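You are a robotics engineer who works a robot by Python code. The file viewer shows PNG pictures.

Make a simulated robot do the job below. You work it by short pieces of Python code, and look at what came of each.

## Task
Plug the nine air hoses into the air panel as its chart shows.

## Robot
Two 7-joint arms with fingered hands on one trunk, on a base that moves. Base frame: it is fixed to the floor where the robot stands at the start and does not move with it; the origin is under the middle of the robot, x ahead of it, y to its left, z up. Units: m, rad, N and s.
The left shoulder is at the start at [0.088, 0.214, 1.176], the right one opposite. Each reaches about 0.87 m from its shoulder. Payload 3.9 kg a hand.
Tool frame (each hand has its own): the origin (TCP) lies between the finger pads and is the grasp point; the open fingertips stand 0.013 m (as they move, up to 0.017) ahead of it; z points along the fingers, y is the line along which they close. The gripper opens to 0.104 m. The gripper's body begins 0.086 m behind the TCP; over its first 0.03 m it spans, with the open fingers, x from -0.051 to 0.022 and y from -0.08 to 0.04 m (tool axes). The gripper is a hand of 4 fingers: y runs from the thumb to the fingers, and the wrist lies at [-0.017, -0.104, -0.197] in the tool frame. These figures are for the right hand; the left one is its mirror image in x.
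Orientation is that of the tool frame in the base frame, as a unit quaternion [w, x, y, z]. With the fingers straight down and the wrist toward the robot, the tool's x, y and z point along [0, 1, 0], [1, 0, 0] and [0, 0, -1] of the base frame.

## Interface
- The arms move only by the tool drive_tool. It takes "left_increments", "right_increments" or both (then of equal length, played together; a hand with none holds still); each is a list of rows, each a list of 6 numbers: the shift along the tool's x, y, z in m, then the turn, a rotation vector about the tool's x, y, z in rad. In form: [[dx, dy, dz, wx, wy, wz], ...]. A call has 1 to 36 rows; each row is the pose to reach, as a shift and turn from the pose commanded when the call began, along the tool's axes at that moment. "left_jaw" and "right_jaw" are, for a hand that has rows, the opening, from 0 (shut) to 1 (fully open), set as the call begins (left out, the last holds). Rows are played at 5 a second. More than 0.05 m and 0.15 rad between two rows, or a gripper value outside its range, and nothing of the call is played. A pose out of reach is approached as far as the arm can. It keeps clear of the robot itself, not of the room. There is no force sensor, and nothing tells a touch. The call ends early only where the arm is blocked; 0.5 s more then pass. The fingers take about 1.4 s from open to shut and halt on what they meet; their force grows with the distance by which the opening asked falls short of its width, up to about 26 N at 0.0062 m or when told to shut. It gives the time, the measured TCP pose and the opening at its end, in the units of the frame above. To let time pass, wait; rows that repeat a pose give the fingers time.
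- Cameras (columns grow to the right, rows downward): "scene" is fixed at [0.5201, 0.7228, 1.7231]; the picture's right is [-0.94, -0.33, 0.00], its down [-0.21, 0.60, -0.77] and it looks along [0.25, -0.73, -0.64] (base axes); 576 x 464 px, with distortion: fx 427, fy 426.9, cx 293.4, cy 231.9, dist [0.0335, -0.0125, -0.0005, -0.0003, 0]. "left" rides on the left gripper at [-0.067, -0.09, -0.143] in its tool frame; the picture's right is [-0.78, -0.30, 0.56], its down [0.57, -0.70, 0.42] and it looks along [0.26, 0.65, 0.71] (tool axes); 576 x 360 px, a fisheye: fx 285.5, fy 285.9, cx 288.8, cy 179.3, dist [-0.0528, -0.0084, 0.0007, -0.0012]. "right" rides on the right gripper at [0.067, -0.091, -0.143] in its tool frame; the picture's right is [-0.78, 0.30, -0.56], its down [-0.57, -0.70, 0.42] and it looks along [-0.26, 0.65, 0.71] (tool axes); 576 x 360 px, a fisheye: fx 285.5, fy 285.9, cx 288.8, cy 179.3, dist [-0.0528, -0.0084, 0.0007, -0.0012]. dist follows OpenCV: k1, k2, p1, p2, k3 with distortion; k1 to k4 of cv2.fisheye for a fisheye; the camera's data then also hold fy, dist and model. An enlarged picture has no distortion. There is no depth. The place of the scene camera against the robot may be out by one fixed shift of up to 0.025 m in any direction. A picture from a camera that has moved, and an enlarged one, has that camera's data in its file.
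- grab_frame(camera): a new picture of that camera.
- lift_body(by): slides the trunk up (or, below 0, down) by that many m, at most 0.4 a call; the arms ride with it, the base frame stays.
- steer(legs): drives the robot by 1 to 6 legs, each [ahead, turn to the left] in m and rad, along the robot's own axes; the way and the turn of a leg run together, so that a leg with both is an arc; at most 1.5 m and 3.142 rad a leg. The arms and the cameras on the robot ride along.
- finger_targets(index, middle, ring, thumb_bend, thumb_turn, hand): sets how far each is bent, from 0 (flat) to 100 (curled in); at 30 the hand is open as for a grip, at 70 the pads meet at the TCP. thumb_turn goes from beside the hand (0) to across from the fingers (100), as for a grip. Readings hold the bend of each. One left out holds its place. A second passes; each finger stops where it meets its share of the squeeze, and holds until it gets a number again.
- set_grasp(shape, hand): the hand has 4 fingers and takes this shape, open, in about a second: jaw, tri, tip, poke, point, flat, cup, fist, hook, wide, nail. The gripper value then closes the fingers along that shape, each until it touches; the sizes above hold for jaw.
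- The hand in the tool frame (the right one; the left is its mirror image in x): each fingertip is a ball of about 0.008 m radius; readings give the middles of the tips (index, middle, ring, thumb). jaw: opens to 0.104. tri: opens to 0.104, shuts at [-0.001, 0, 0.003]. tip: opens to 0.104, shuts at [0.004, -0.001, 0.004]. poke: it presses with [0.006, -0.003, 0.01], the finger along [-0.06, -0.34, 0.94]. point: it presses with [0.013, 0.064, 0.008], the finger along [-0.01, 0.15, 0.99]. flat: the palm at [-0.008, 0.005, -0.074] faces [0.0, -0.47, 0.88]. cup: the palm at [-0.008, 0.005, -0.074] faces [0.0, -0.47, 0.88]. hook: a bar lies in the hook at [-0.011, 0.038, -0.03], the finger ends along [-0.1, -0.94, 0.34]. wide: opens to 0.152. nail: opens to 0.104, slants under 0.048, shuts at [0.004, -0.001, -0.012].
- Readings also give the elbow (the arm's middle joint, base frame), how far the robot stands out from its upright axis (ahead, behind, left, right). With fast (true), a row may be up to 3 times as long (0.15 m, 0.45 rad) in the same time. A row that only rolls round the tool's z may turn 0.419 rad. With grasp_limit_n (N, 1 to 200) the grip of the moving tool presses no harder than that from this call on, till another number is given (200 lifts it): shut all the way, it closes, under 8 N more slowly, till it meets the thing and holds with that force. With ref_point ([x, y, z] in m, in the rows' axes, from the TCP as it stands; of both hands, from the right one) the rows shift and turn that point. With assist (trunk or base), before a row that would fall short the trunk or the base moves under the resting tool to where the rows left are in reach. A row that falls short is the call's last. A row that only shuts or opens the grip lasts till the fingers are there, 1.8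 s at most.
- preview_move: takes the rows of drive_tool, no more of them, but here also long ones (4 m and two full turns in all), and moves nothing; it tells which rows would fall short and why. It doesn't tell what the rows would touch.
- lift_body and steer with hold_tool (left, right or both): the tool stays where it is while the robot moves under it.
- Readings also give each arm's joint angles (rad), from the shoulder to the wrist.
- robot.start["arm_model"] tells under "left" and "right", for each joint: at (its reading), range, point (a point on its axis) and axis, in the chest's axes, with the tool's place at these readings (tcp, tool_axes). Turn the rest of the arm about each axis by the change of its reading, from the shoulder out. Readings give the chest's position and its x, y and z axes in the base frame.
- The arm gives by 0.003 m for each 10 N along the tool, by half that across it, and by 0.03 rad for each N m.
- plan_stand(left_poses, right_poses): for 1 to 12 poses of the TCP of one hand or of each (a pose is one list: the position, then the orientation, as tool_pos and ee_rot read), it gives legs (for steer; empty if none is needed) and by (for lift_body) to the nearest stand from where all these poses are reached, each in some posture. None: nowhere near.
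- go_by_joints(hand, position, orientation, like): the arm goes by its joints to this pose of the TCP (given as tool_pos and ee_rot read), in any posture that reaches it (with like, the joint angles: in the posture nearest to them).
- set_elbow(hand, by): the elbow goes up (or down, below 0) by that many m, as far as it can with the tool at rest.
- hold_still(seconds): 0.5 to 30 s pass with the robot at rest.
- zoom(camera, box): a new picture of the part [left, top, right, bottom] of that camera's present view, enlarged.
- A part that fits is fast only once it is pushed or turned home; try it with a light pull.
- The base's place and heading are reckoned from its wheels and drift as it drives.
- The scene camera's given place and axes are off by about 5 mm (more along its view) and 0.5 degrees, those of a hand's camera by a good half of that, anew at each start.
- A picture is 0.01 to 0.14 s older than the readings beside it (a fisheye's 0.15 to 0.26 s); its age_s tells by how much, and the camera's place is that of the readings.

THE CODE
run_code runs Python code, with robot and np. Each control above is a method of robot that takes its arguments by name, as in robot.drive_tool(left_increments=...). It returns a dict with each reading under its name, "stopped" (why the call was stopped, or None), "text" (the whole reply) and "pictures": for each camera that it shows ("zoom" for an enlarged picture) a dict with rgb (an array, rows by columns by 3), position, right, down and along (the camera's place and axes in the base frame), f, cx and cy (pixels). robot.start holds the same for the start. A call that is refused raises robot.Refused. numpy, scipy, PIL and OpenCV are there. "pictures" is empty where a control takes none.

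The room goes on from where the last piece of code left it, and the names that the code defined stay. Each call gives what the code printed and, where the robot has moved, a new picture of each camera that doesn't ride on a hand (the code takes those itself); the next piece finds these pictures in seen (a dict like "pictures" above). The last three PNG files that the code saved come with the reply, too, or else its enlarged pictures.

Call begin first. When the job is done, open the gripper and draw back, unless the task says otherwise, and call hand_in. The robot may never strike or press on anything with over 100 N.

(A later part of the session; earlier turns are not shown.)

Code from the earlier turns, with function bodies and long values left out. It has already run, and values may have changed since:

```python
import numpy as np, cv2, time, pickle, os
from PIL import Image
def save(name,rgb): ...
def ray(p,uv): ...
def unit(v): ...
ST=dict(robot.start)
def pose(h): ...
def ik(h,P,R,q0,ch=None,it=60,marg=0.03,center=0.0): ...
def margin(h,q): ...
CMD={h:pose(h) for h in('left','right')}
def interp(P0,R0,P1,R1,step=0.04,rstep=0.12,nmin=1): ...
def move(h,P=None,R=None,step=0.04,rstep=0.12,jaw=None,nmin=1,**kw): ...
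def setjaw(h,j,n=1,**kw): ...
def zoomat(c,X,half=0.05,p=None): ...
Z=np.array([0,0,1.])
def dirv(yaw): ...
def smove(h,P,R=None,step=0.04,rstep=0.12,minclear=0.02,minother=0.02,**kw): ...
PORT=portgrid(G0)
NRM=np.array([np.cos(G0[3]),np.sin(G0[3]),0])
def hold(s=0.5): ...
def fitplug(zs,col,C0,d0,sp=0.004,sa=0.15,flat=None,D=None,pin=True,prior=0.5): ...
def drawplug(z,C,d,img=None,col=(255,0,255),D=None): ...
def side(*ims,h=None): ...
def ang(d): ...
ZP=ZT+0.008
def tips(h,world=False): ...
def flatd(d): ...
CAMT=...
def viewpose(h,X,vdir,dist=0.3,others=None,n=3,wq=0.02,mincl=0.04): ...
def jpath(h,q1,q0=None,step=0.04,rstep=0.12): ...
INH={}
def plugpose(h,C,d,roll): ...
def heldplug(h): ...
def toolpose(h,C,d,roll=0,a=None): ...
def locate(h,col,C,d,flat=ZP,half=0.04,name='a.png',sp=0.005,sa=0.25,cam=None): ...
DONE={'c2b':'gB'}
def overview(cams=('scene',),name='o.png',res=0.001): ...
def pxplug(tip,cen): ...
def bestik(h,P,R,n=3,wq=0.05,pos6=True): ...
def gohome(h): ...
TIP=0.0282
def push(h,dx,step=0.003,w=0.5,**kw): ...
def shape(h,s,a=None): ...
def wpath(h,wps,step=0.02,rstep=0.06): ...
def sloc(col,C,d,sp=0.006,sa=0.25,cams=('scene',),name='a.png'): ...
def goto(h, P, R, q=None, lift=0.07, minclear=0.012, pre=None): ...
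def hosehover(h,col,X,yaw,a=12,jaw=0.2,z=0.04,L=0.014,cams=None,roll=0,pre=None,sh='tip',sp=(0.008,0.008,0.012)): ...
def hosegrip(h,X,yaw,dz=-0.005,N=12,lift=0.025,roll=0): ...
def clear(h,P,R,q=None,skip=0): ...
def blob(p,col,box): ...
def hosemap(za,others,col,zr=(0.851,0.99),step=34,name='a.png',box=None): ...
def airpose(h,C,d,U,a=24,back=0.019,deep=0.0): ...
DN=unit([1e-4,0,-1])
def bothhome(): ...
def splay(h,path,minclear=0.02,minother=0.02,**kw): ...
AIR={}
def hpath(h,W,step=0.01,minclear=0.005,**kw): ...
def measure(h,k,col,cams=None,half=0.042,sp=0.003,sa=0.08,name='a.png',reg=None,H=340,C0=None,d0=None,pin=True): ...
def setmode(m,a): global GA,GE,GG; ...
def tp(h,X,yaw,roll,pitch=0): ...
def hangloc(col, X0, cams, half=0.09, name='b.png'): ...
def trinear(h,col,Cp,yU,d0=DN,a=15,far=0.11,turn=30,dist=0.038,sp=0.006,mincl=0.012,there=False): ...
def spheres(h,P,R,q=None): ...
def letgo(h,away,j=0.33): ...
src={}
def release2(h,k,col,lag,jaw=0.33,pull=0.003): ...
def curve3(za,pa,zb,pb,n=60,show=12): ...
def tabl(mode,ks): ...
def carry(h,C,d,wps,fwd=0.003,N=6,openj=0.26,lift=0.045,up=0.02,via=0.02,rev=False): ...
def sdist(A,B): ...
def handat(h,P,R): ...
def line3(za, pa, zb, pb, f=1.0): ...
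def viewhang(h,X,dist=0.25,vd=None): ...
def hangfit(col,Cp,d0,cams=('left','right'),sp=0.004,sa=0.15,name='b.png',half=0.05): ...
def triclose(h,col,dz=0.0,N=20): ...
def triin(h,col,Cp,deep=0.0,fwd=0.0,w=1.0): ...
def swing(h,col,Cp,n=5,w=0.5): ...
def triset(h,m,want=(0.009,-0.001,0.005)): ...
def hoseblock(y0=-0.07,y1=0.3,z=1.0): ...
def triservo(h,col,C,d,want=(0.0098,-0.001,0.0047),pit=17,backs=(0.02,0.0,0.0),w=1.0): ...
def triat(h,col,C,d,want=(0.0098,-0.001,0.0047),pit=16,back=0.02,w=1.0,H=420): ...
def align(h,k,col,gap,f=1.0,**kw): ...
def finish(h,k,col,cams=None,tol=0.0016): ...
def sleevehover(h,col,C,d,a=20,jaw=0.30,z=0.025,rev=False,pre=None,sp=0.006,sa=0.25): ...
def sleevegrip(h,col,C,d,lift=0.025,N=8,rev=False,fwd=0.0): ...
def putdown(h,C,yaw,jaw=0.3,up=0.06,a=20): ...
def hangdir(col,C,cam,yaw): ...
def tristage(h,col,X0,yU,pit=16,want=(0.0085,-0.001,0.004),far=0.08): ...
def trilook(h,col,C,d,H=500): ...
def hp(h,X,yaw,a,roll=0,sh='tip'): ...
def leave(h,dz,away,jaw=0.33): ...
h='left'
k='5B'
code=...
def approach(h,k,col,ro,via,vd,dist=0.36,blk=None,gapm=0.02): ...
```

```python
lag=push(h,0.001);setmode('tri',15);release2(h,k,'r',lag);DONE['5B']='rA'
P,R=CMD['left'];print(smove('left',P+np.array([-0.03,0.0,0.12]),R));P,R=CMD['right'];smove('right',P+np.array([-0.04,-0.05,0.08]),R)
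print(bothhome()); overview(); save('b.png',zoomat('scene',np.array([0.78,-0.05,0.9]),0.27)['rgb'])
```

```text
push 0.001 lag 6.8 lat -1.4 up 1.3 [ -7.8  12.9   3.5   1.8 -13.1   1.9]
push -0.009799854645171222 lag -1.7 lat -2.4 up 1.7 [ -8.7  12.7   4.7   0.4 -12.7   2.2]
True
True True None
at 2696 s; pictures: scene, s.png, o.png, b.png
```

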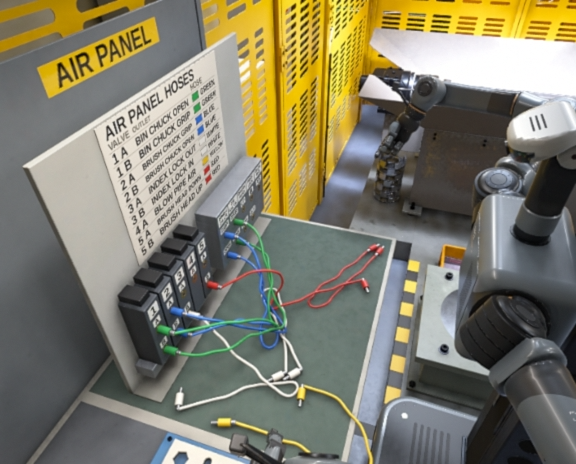

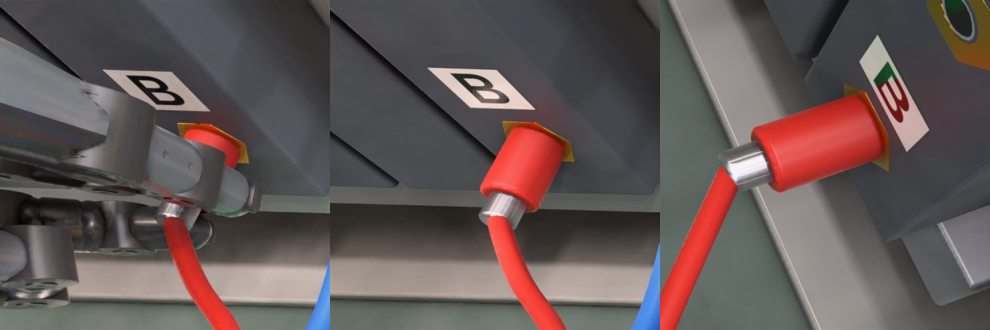

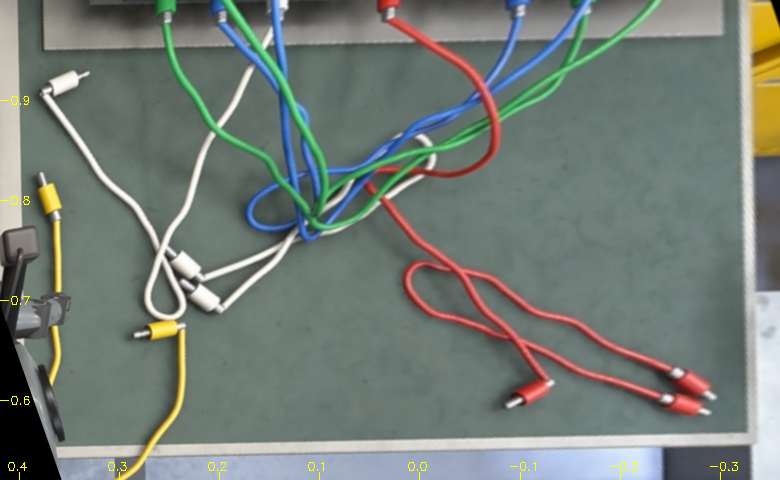

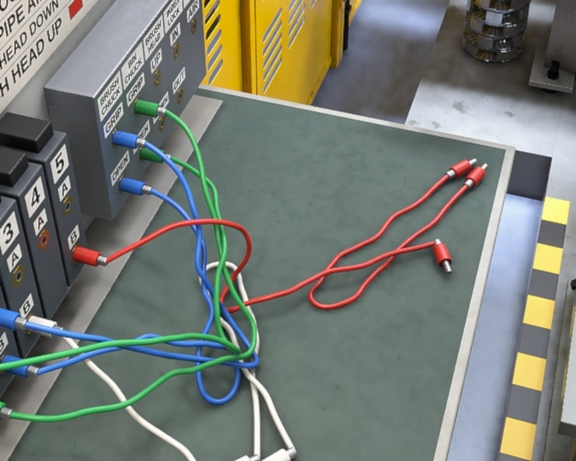

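```python
B1,dB1=sloc('r',*pxplug((714,397),(692,382)),name=None);B2,dB2=sloc('r',*pxplug((710,412),(686,405)),name=None)
for X_,yl in (((0.685,-0.14,0.895),-100),((0.685,-0.14,0.895),-85),((0.70,-0.10,0.895),-95)):
    L=hp('left',X_,yl,24);Rr=hp('right',np.array(X_)+[-0.025,-0.12,0.04],75,15,15);print(X_,yl,None if L is None else L[1:],None if Rr is None else Rr[1:],None if L is None or Rr is None else sdist(L[0],Rr[0]))
h='right';shape(h,'tip',12);setjaw(h,0.24);P,R=toolpose(h,B1-flatd(dB1)*0.02,-flatd(dB1),0)
print(goto(h,P+Z*0.035,R,minclear=0.006));hold()
C,d,_=locate(h,'r',B1,dB1,sp=0.003,sa=0.1,half=0.06)
```

```text
plug [ 0.6163 -0.2685  0.86  ] (-124.2, -0.1) score 46.8
plug [ 0.5952 -0.2603  0.86  ] (-108.4, 0.0) score 48.3
(0.685, -0.14, 0.895) -100 (0.54, 0.082) (0.16, 0.133) 0.04735441195003787
(0.685, -0.14, 0.895) -85 (0.59, 0.082) (0.16, 0.133) 0.031500249383164244
(0.7, -0.1, 0.895) -95 (0.48, 0.082) (0.18, 0.133) 0.041895450892375674
no ik
False
plug [ 0.619  -0.2703  0.86  ] (-123.7, 0.7) score 50.5
at 2698 s; pictures: scene, a.png
```

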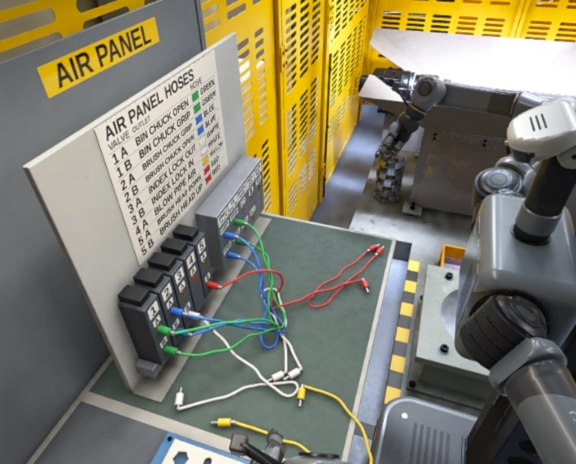

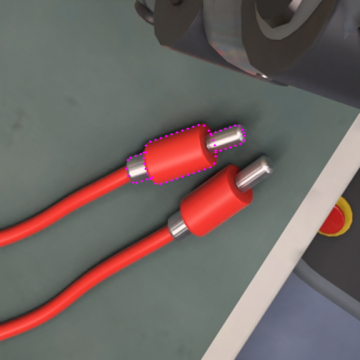

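```python
for h_,yw in (('right',56),('left',-124)):
  for a_ in (0,12,25,33):
    o=[hp(h_,C+Z*z_,yw,a_) for z_ in (0,0.04)];print(h_,a_,[None if x is None else x[1:] for x in o])
for X_ in ((0.70,-0.26,ZP),(0.75,-0.24,ZP),(0.72,-0.2,ZP)):
    o=hp('right',X_,80,20);o2=hp('left',X_,-90,12);print(X_,None if o is None else o[1:],None if o2 is None else o2[1:])
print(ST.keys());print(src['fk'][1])
```

```text
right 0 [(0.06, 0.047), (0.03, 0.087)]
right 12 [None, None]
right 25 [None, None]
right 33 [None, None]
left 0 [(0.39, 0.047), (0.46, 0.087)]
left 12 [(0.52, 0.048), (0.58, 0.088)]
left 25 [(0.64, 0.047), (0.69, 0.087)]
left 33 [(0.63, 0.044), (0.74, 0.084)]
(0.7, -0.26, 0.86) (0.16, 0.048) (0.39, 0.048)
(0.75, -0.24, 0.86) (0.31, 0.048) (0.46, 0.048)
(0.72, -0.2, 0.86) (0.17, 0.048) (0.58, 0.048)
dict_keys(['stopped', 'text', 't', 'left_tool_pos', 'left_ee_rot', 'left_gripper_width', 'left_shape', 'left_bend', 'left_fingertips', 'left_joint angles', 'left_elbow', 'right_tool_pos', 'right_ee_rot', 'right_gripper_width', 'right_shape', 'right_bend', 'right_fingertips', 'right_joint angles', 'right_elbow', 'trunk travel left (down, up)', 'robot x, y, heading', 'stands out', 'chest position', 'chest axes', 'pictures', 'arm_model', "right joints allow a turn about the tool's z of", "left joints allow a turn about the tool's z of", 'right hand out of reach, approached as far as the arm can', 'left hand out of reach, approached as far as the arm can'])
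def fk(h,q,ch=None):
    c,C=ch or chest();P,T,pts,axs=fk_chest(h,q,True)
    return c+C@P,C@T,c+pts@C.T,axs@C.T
at 2698 s; pictures: none, as the robot has not moved
```

```python
P,R=CMD['right'];print(P);h='left';shape(h,'tip',15);setjaw(h,0.24);d=flatd(d);nl=dirv(ang(d)[0]+90)
P,R=toolpose(h,C-d*0.024+nl*0.007,d,0)
print(goto(h,P+Z*0.03,R,minclear=0.006));hold()
C,d,_=locate(h,'r',C,d,sp=0.003,sa=0.1,half=0.06);print(tips(h,True))
```

```text
[ 0.6556 -0.4704  1.0708]
True
plug [ 0.6208 -0.2681  0.86  ] (-125.2, 1.8) score 51.0
[[ 0.6533 -0.2686  0.8917]
 [ 0.6188 -0.247   0.8902]]
at 2710 s; pictures: scene, a.png
```

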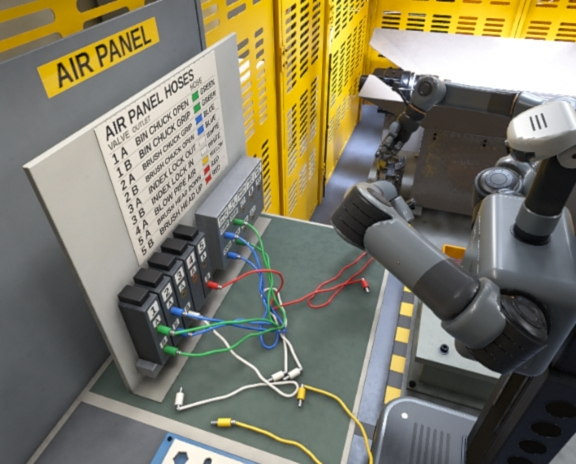

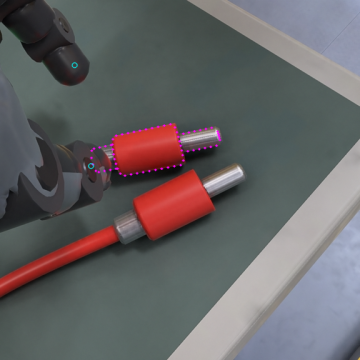

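```python
d=flatd(d);nl=dirv(ang(d)[0]+90);P,R=toolpose(h,C+nl*0.007,d,0);Ps=P-d*0.022
move(h,Ps+Z*0.018,R,step=0.01);move(h,Ps+Z*0.003,R,step=0.005);hold();z1=zoomat(h,C,0.05)
move(h,P+d*0.005+Z*0.002,R,step=0.004);hold()
C1,d1,sc_=locate(h,'r',C+nl*0.003,d,sp=0.003,sa=0.12,half=0.05);a=np.array(Image.open('a.png'));save('a.png',side(z1['rgb'],a,h=360))
```

```text
plug [ 0.6206 -0.2743  0.86  ] (-118.1, -0.2) score 40.4
at 2715 s; pictures: scene, a.png
```

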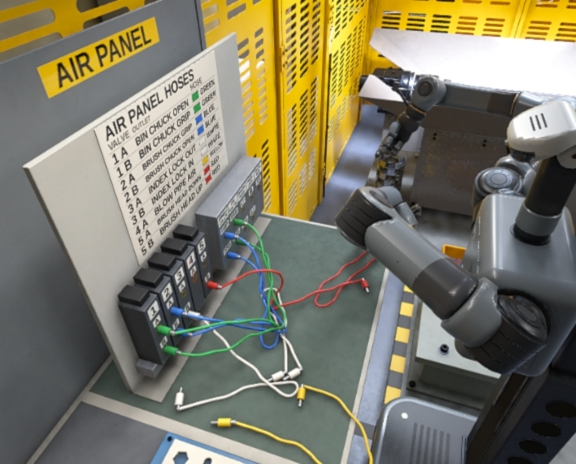

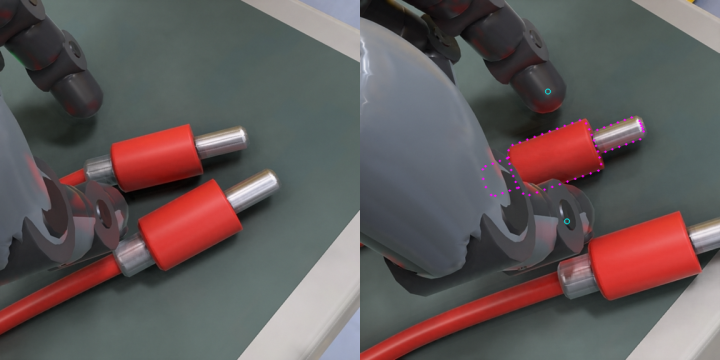

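```python
d1=flatd(d1);P,R=toolpose(h,np.r_[C1[:2],ZP]+nl*0.002+d1*0.005,unit(d+d1),0)
move(h,P+Z*0.002,R,step=0.004);move(h,P-Z*0.0005,R);hold()
setjaw(h,0.0,grasp_limit_n=8);hold();print(tips(h).ravel()*1e3)
W=[(P+Z*0.012,R)]+[toolpose(h,np.array(X_),dirv(y_),0) for X_,y_ in (((0.72,-0.29,ZP+0.012),-95),((0.83,-0.28,ZP+0.012),-72),((0.83,-0.28,ZP+0.001),-72))]
print(splay(h,wpath(h,W,0.012,0.08),minclear=-0.002));hold();print(tips(h).ravel()*1e3)
setjaw(h,0.26);hold();P,R=CMD[h];move(h,P+Z*0.06,R,step=0.015);print(smove(h,P+np.array([-0.12,0.22,0.16]),R));hold();overview(('scene',));save('b.png',zoomat('right',np.array([0.75,-0.2,ZP]),0.2)['rgb'])
```

```text
[ -8.   10.5   4.5   1.  -15.4   3.3]
NOT MOVED left hand would fall short: row 21, 22 (row 21: the arm would meet the robot's body; short by 0.01 m and 0.035 rad; the last pose is in reach with the trunk moved by -0.05 m; with assist the robot looks for a place from which the rows are in reach)
left fingertips at the last pose, as now bent (base frame): [[0.839, -0.279, 0.862], [0.811, -0.257, 0.914], [0.797, -0.242, 0.917], [0.812, -0.285, 0.861]] {'err': np.float64(0.0001), 'marg': 0.1, 'clear': (0.002, (0, 0)), 'other': 0.102, 'jump': 0.11, 'q': array([ 1.78, -0.3 , -1.66,  0.48, -1.85,  1.24, -1.24])}
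False
[ -8.   10.5   4.5   1.  -15.4   3.3]
NOT MOVED left hand would fall short: row 6, 7 (row 6: the arm would meet the robot's body; short by 0.004 m and 0.0 rad; the last pose is in reach with the trunk moved by -0.05 m; with assist the robot looks for a place from which the rows are in reach)
left fingertips at the last pose, as now bent (base frame): [[0.516, -0.071, 1.02], [0.505, -0.033, 1.064], [0.508, -0.013, 1.067], [0.479, -0.049, 1.019]] {'err': np.float64(0.0111), 'marg': 0.03, 'clear': (0.075, (0, 0)), 'other': 0.202, 'jump': 0.61, 'q': array([ 1.51,  0.7 , -0.9 ,  2.48, -1.89,  1.66, -1.33])}
False
at 2723 s; pictures: scene, o.png, b.png
```

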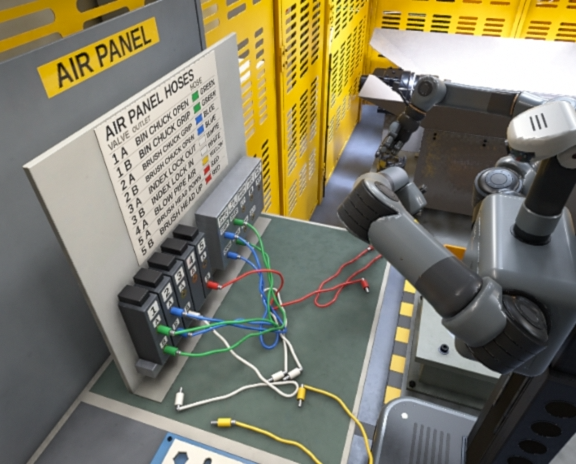

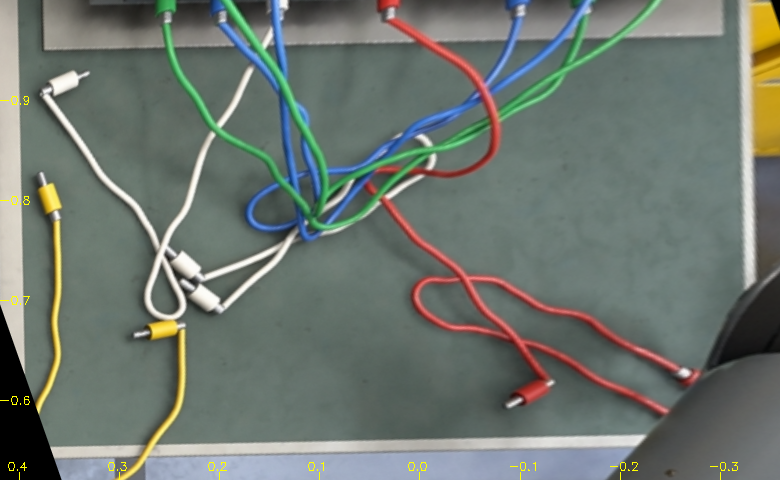

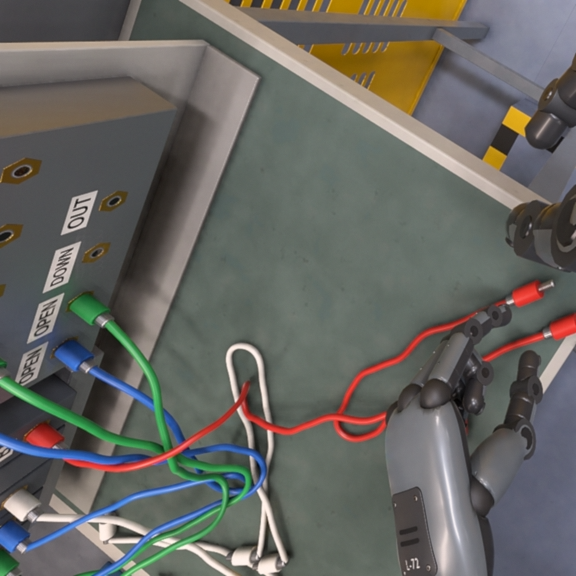

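```python
C,d,_=locate(h,'r',np.r_[C1[:2],ZP],d1,sp=0.005,sa=0.2,half=0.07)
ok=carry(h,C,d,[(0.70,-0.275,-100),(0.765,-0.255,-85)],fwd=0.005,N=8,openj=0.26,up=0.01,lift=0.06);print(ok)
if ok:
    print(gohome('left'));hold();overview()
```

```text
plug [ 0.6212 -0.2762  0.86  ] (-120.8, -0.0) score 30.2
touch lag [np.float64(-0.3), np.float64(-0.3), np.float64(0.9), np.float64(3.4)] tips z [0.8617 0.862 ]
width 0.0073 0.0091
True
True
at 2744 s; pictures: scene, a.png, o.png
```

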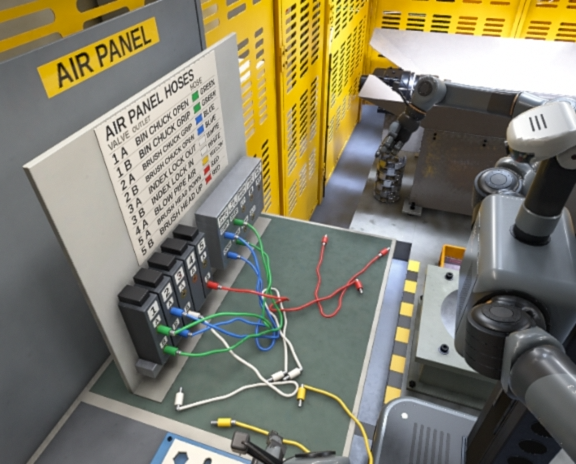

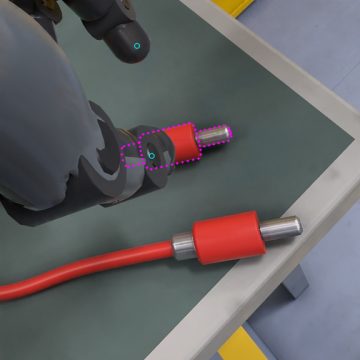

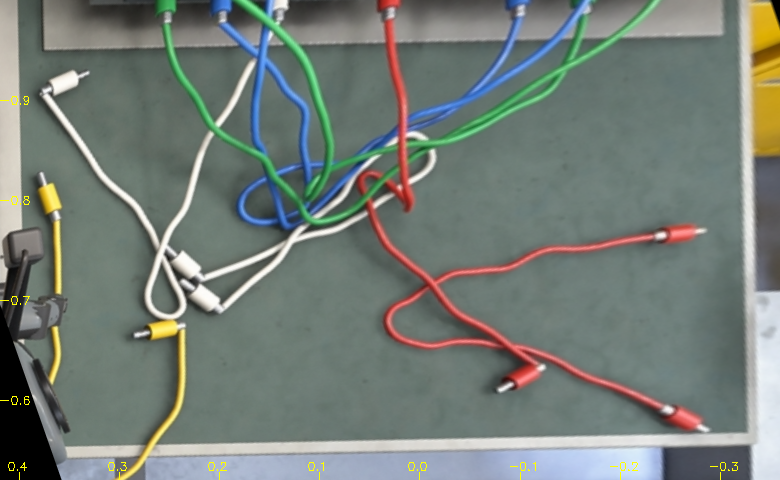

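```python
h='right';C,d=sloc('r',*pxplug((705,231),(679,234)),name=None)
C,d=sleevehover(h,'r',C,d,a=15,rev=True)
```

```text
plug [ 0.7652 -0.2542  0.86  ] (-83.5, 0.5) score 44.6
plug [ 0.7688 -0.2566  0.86  ] (-83.9, 1.1) score 35.1
at 2751 s; pictures: scene, a.png
```

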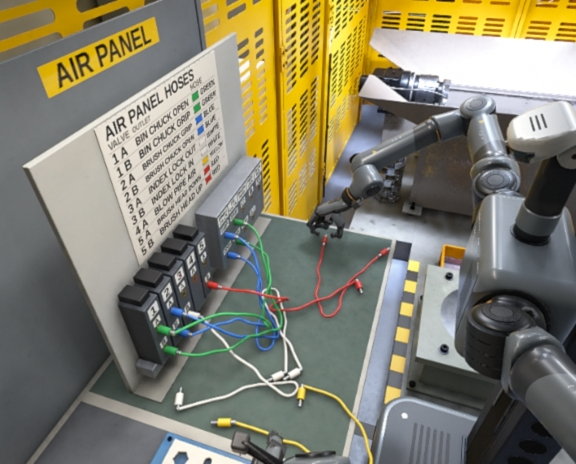

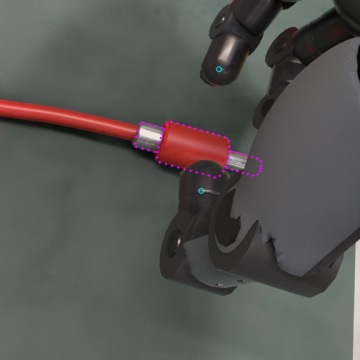

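```python
s=sleevegrip(h,'r',C,d,lift=0.025,N=10,rev=True,fwd=-0.003)
if s>15:
    print(hpath(h,[((0.77,-0.245,0.94),96,15,0)],step=0.008));hold()
    X=np.array([0.76,-0.13,0.895]);zs_=zoomat('scene',X,0.09);zr=zoomat('right',X,0.085);zl=zoomat('left',X,0.1)
    G=hosemap(zr,[zs_,zl],'r',zr=(0.851,0.95),step=40);a=np.array(Image.open('a.png'));save('a.png',side(a,zs_['rgb'],h=450));print(heldplug(h))
```

```text
touch lag [np.float64(0.2), np.float64(0.2), np.float64(0.8), np.float64(1.6)] tips z [0.8597 0.8597]
width 0.0098 0.0099
inhand [  0.3   0.2 -15. ] [-0.88  0.15 -0.46] score 27 tips [  7.1   9.6 -11.4   0.2 -17.6 -12.8]
moved True
True
0(660,-82,861) 1(662,-66,870) 2(664,-54,877) 3(823,30,852) 4(724,-74,851) 5(722,-53,865) 6(718,-47,881)
(array([ 0.7734, -0.2509,  0.9432]), array([ 0.1143, -0.9855,  0.1257]))
at 2761 s; pictures: scene, g.png, a.png
```

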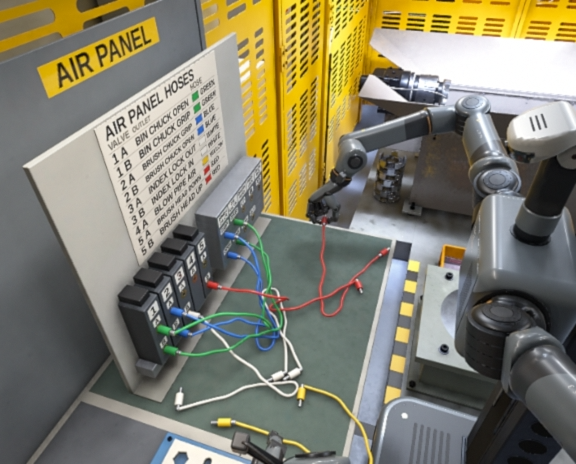

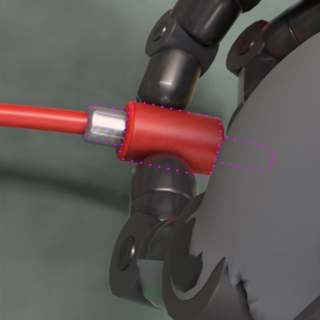

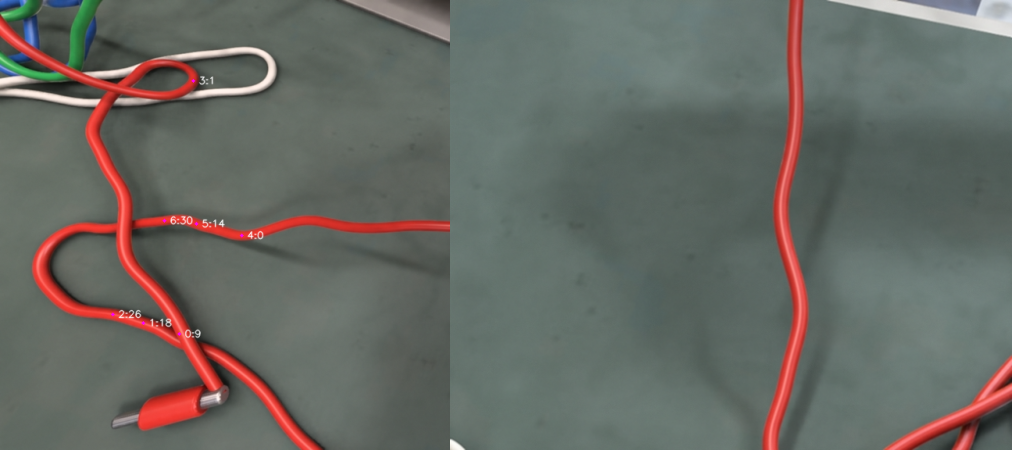

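```python
print(hpath('right',[((0.77,-0.245,0.96),96,22,0)],step=0.008));hold()
X=np.array([0.752,-0.145,0.905])
X1,d1=hosehover('left','r',X,-80,a=22,jaw=0.2,z=0.04,cams=['left','right'],sp=(0.006,0.006,0.01),L=0.02)
```

```text
moved True
True
hose [ 0.7487 -0.1456  0.9164] (-81.8, 27.4) score 0.9
at 2770 s; pictures: scene, a.png
```

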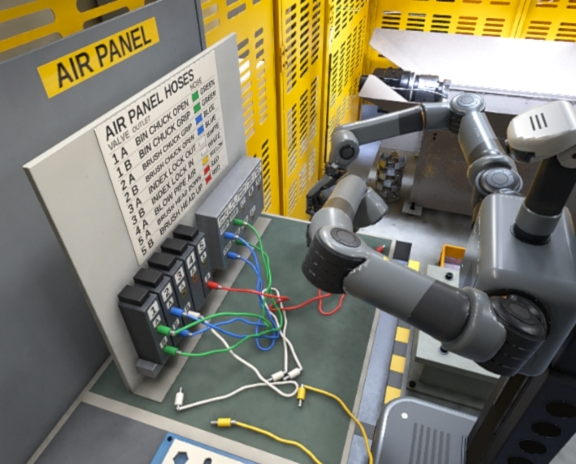

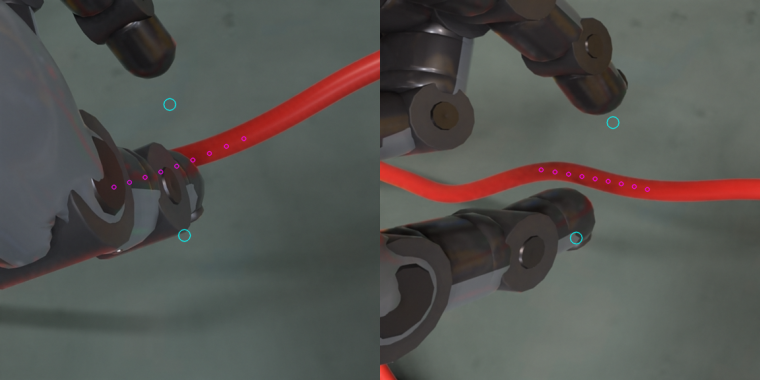

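```python
setmode('tip',22);X=np.array([0.7495,-0.143,0.910]);hosegrip('left',X,-82,dz=-0.006,N=14,lift=0.015);z1=zoomat('left',X+Z*0.01,0.05);z2=zoomat('right',X+Z*0.01,0.05)
save('a.png',side(z1['rgb'],z2['rgb'],h=350))
```

```text
tips [-6.7  1.2  3.6  3.1 -4.   1.9]
at 2775 s; pictures: scene, a.png
```

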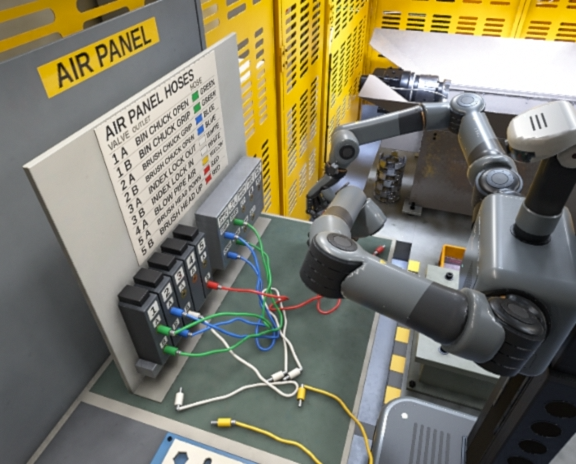

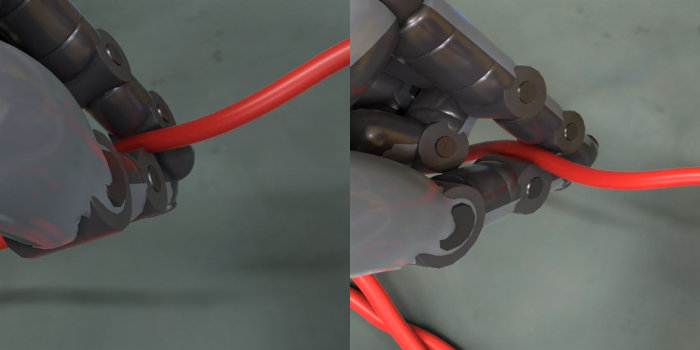

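```python
P,R=CMD['left'];move('left',P-Z*0.008,R,step=0.008);setjaw('left',0.2);hold();X=np.array([0.7485,-0.143,0.912]);P,R=toolpose('left',X,dirv(-82),0);move('left',P,R,step=0.008);hold()
setjaw('left',0.0,grasp_limit_n=14);hold();move('left',P+Z*0.012,R,step=0.008);hold();print(tips('left').ravel()*1e3)
save('a.png',side(*[zoomat(c,X+Z*0.01,0.05)['rgb'] for c in ('left','right')],h=350))
```

```text
[-7.3  2.2  3.9  0.1 -7.   2.1]
at 2783 s; pictures: scene, a.png
```

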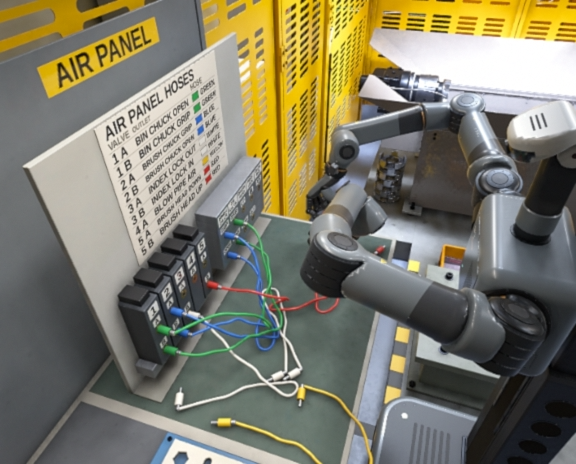

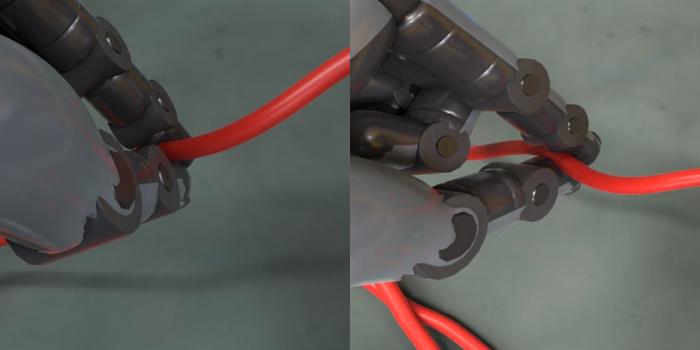

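```python
print(leave('right',0.065,(0.0,-0.16,0.06),jaw=0.4))
print(hpath('left',[((0.775,-0.17,1.02),-85,5,0),((0.77,-0.14,1.12),-88,15,0),((0.755,-0.02,1.20),-90,20,0)],step=0.012));hold(2)
Cp=hangloc('r',np.array([0.75,-0.10,1.14]),['left','right'],half=0.07)
save('a.png',side(zoomat('right',np.array([0.7,-0.08,0.95]),0.22)['rgb'],zoomat('left',np.array([0.7,-0.1,0.86]),0.22)['rgb'],h=450))
```

```text
(True, True, True)
moved True
True
hang [ 0.7945 -0.1592  1.0962] [0.0109 0.0109]
at 2800 s; pictures: scene, b.png, a.png
```

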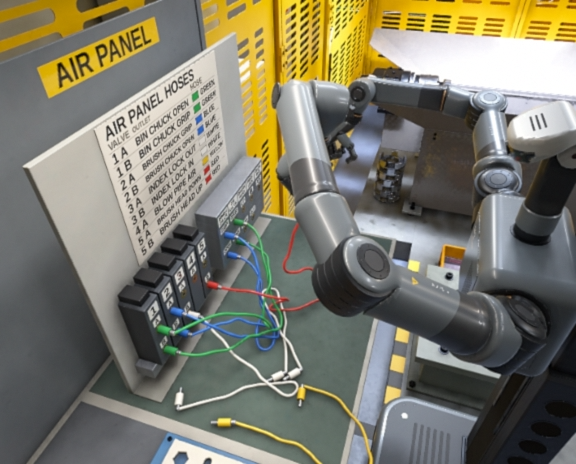

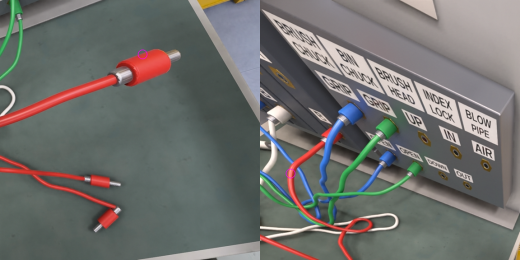

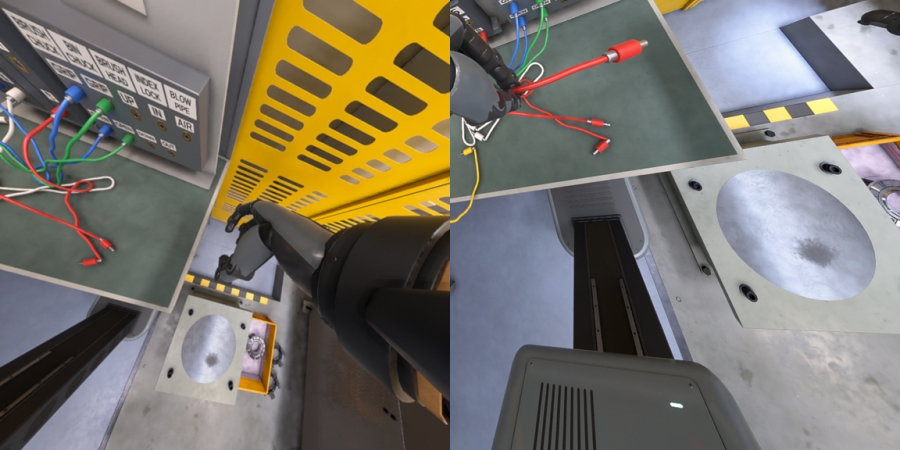

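```python
zl=zoomat('left',np.array([0.775,-0.135,1.15]),0.06);best=None
for t in (30,50,70,90):
  for z_ in (1.14,1.17):
    r=ray(zl,blob(zl,'r',(8,8,568,568)));C0=zl['position']+r*(z_-zl['position'][2])/r[2]
    f=fitplug([zl],'r',C0,DN*np.cos(np.radians(t))+dirv(-80)*np.sin(np.radians(t)),0.008,0.2)
    if best is None or f[2]>best[2]: best=f
print(best);Cp,dp=best[:2]
print(viewhang('right',Cp,0.26,vd=[-0.45,-0.85,0.2]));hold(1.5)
zs=[zoomat(c,Cp,0.05) for c in ('left','right')];f=fitplug(zs,'r',Cp,dp,0.005,0.15);print(f)
save('a.png',side(*[drawplug(z,*f[:2]) for z in zs],h=450))
```

```text
(array([ 0.7677, -0.1317,  1.1759]), array([ 0.1656, -0.8603, -0.4821]), 47.70917797088623)
view right cost 0.003 dir [-0.46 -0.87  0.2 ] dist 0.26 q [ 0.94  2.11 -0.8   2.07  0.01  1.24  0.34] P [ 0.68  -0.179  1.212]
True
(array([ 0.7662, -0.1288,  1.1822]), array([ 0.1611, -0.8625, -0.4798]), 40.94465363025665)
at 2810 s; pictures: scene, a.png
```

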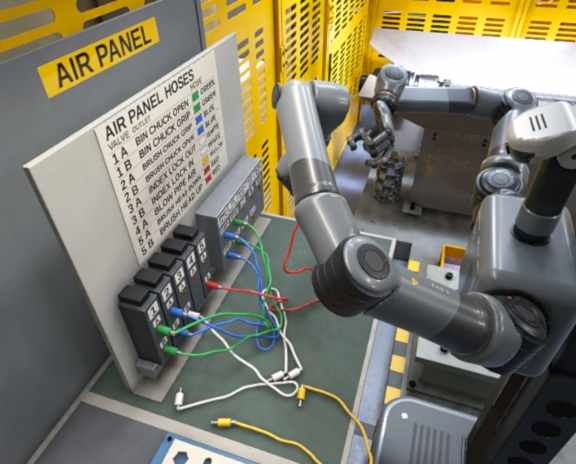

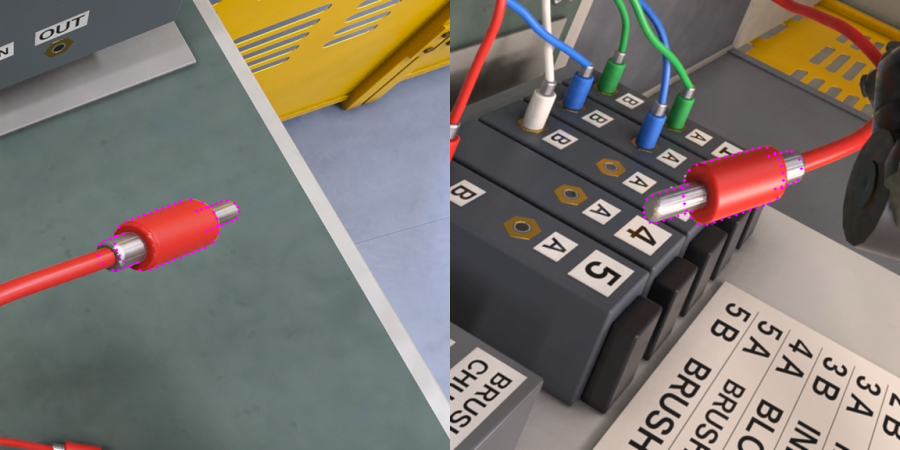

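```python
Cp,dp=f[0]*0.5+best[0]*0.5,f[1];PL,RL=CMD['left'];cl,dl=RL.T@(Cp-PL),RL.T@dp
def evalair(X,yaw,roll,pitch,yU,U=None):
    P,R=tp('left',np.array(X),yaw,roll,pitch);L=handat('left',P,R);C_,d_=P+R@cl,R@dl;U=unit(dirv(yU)-d_*(d_@dirv(yU)));setmode('tri',14);Pr,Rr=airpose('right',C_,d_,U,14,back=0.002);q=bestik('right',Pr,Rr,n=2);q2=None if q is None else ik('right',Pr+U*0.07,Rr,q)
    cam=P+R@CAMT['left'][0]
    print(X,yaw,roll,pitch,yU,'L',None if L is None else round(L[1],2),'d',d_.round(2),'R',None if q is None else (round(margin('right',q),2),round(margin('right',q2[0]),2),round(clear('right',Pr,Rr,q)[0],3)),'gap',None if q is None or L is None else round(sdist(L[0],spheres('right',Pr,Rr,q)),3),'ray',(Rr.T@unit(C_-cam)).round(2))
evalair((0.755,0.02,1.22),-90,20,-30,-115);evalair((0.755,0.02,1.22),-90,20,-45,-115)
evalair((0.70,0.02,1.18),-50,25,0,-130);evalair((0.70,0.02,1.18),-40,25,-15,-120);evalair((0.70,0.02,1.2),-55,25,-20,-125)
```

```text
(0.755, 0.02, 1.22) -90 20 -30 -115 L 0.15 d [ 0.16 -0.51 -0.85] R (0.73, 0.64, 0.191) gap 0.023 ray [0.56 0.33 0.76]
(0.755, 0.02, 1.22) -90 20 -45 -115 L 0.06 d [ 0.16 -0.27 -0.95] R (0.68, 0.58, 0.173) gap 0.025 ray [0.55 0.28 0.79]
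(0.7, 0.02, 1.18) -50 25 0 -130 L 0.3 d [ 0.65 -0.58 -0.49] R (0.42, 0.24, 0.21) gap 0.036 ray [0.69 0.69 0.22]
(0.7, 0.02, 1.18) -40 25 -15 -120 L 0.12 d [ 0.62 -0.36 -0.7 ] R (0.52, 0.38, 0.184) gap 0.036 ray [0.68 0.69 0.25]
(0.7, 0.02, 1.2) -55 25 -20 -125 L 0.07 d [ 0.47 -0.46 -0.76] R (0.49, 0.32, 0.207) gap 0.037 ray [0.66 0.67 0.34]
at 2810 s; pictures: none, as the robot has not moved
```

```python
code='''
def trinear2(h,col,C,d,yU,pit=14,far=0.07):
    o='left' if h=='right' else 'right';shape(h,'tri',pit);setjaw(h,0.36);U=unit(dirv(yU)-d*(d@dirv(yU)));AIR.update(U=U,a=pit);P,R=airpose(h,C,d,U,pit,back=0.01)
    q=bestik(h,P+U*far,R)
    if q is None: print('no ik');return None,None
    path=jpath(h,q);path+=interp(*path[-1],P+U*0.04,R,0.015)
    if not splay(h,path,minclear=0.012,minother=0.01): return None,None
    hold(1.5);zs=[zoomat(c,C,0.045) for c in (h,o)];C,d,s=fitplug(zs,col,C,d,0.005,0.12);print(' both',C,d.round(2),'%.0f'%s)
    for z in zs: f=fitplug([z],col,C,d,0.002,0.05);print('  one',f[0],f[1].round(2),'%.0f'%f[2])
    save('b.png',side(*[drawplug(z,C,d) for z in zs],h=360));return C,d
'''
open('/workdir/lib49.py','a').write(code);exec(code)
P,R=CMD['right'];print(smove('right',P+np.array([-0.02,-0.08,0.0]),R))
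print(hpath('left',[((0.70,0.02,1.18),-50,25,0)],step=0.008));hold(1)
P,R=pose('left');Cp,dp=trinear2('right','r',P+R@cl,R@dl,-128)
```

```text
True
moved True
True
 both [ 0.7796 -0.0503  1.159 ] [ 0.68 -0.54 -0.5 ] 38
  one [ 0.7785 -0.0512  1.1599] [ 0.6  -0.68 -0.43] 50
  one [ 0.7807 -0.0513  1.1594] [ 0.69 -0.54 -0.48] 46
at 2823 s; pictures: scene, b.png
```

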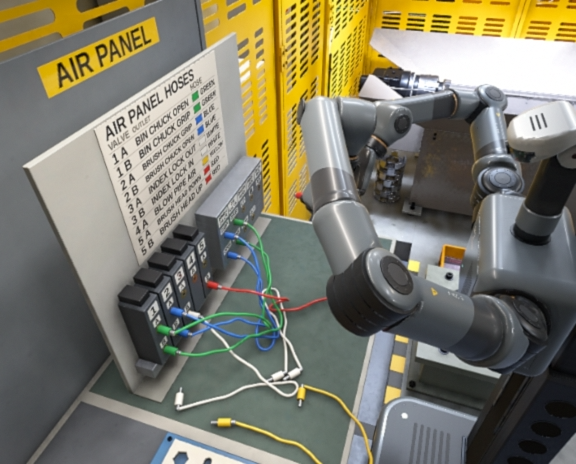

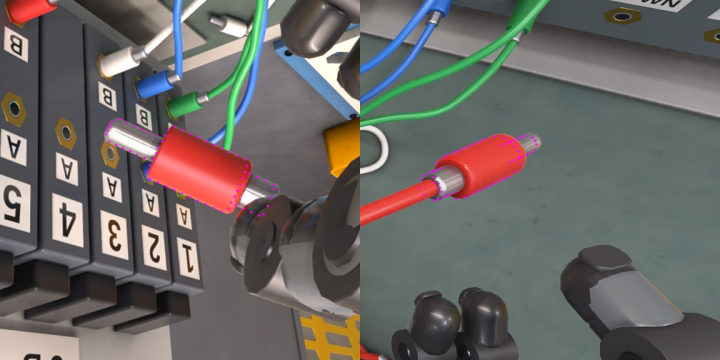

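```python
h='right';triat(h,'r',Cp,dp,want=(0.006,-0.001,0.007),pit=14);setjaw(h,0.24);hold(1);trilook(h,'r',Cp,dp,576)
```

```text
in hand [ 4.5 -0.4  7.1] [ 0.98 -0.02  0.21] 52
  in hand [3.7 1.8 7.8] [0.94 0.22 0.27] 33
  in hand [ 4.5 -0.4  6.8] [ 0.98 -0.02  0.22] 48 ray [-0.33  0.48  0.81]
  in hand [7.  1.2 8.6] [0.96 0.01 0.26] 31 ray [0.69 0.68 0.24]
at 2829 s; pictures: scene, a.png
```

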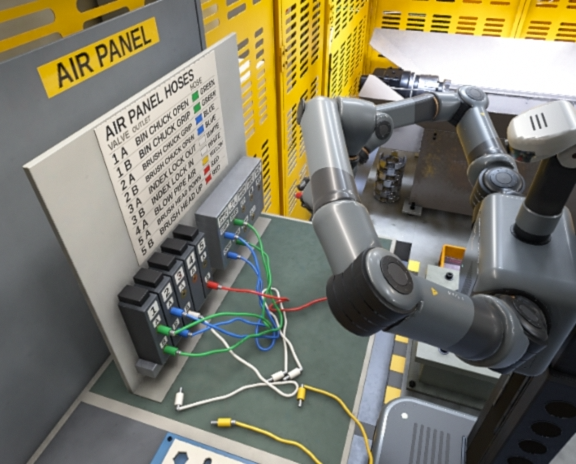

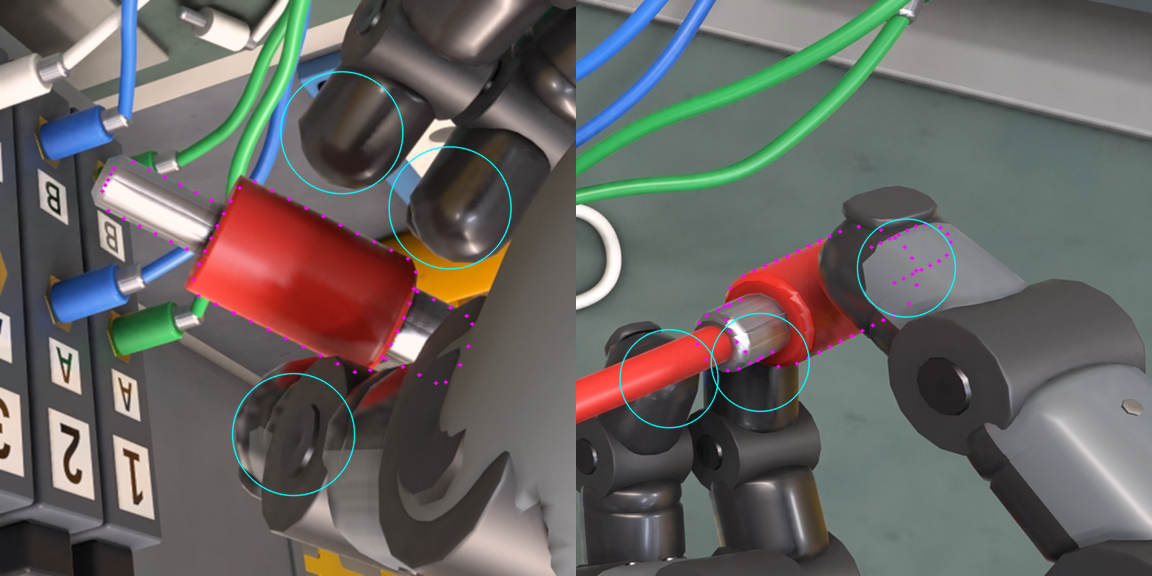

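```python
P,R=CMD[h];move(h,P+R@np.array([-0.001,0.001,0.003]),R,nmin=2);hold(0.8)
triclose(h,'r',0.0,N=20);hold(1.5);print(np.array(ST[h+'_fingertips'])[[0,1,3]]*1e3);trilook(h,'r',Cp,dp,400)
```

```text
w 0.0096 [[7.9, 12.7, 3.9], [-11.3, 8.1, 3.0], [0.3, -14.0, 2.2]]
inhand [6.1 0.6 1.7] [ 0.98 -0.02  0.19] score 40 tips [  7.9  12.7   3.9   0.3 -14.    2.2]
[[  7.9  12.7   3.9]
 [-11.3   8.1   3. ]
 [ -0.5 -13.8   3.2]]
  in hand [ 7.  -1.2 -0.5] [0.97 0.   0.24] 40 ray [-0.33  0.49  0.81]
  in hand [3.5 4.3 4.6] [0.91 0.13 0.39] 20 ray [0.69 0.68 0.24]
at 2834 s; pictures: scene, g.png, a.png
```

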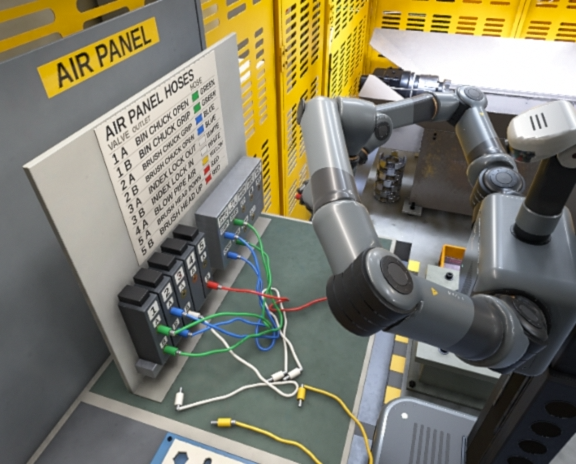

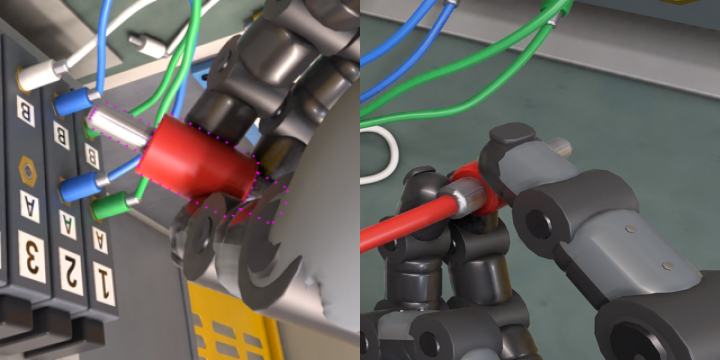

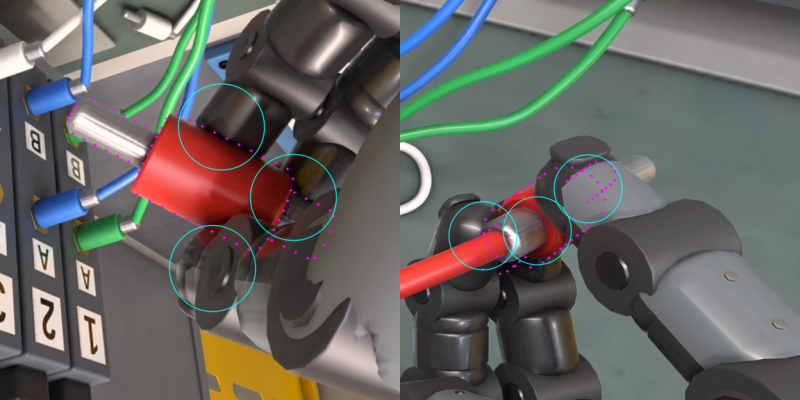

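```python
INH['right']=(np.array([0.006,0.0,0.004]),unit([0.93,0.0,0.36]))
setmode('tip',12);print(letgo('left',(-0.03,0.22,0.02)))
setmode('tri',15)
W=[plugpose('right',np.array(C_),dirv(yw),ro) for C_,yw,ro in [((0.78,-0.08,1.27),-15,88),((0.76,-0.13,1.38),-5,95),((0.74,-0.14,1.48),0,100)]]
print(splay('right',wpath('right',W,0.01,0.08),minclear=0.03,minother=0.02));hold(1.0)
print(np.array(ST['right_fingertips'])[[0,1,3]]*1e3);save('b.png',zoomat('scene',np.array([0.74,-0.08,0.98]),0.25)['rgb'])
```

```text
True
True
[[  7.9  12.7   3.9]
 [-11.3   7.2   4. ]
 [  0.7 -12.6   1.8]]
at 2848 s; pictures: scene, b.png
```

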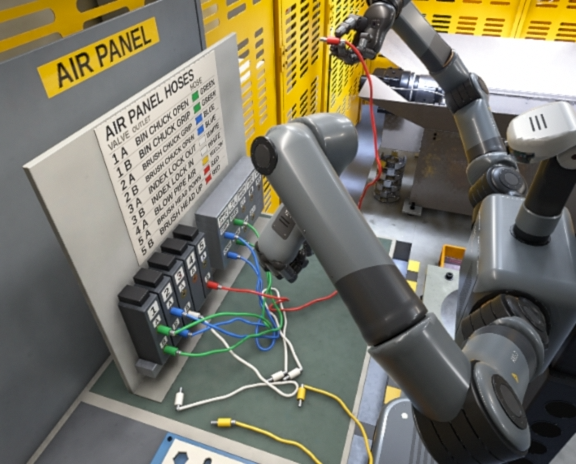

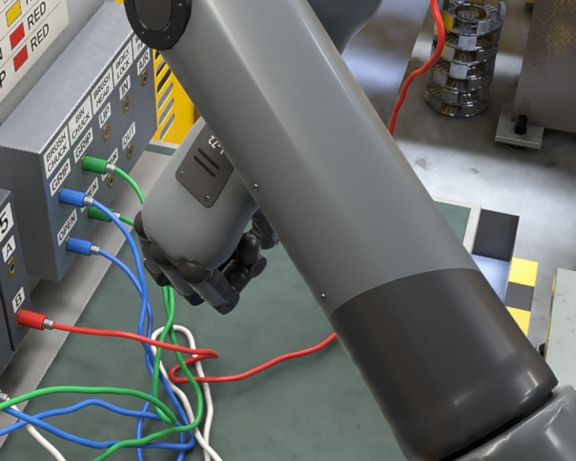

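```python
shape('left','tri',14);setjaw('left',0.36);P,R=airpose('left',np.array([0.73,0.12,1.12]),DN,dirv(118),14,back=0.01);q=bestik('left',P+dirv(118)*0.11,R)
print(splay('left',jpath('left',q),minclear=0.015,minother=0.015));hold(1)
X=np.array([0.66,-0.12,0.93]);save('b.png',side(zoomat('scene',X,0.2)['rgb'],zoomat('left',X,0.2)['rgb'],zoomat('right',X,0.2)['rgb'],h=420))
```

```text
True
at 2859 s; pictures: scene, b.png
```

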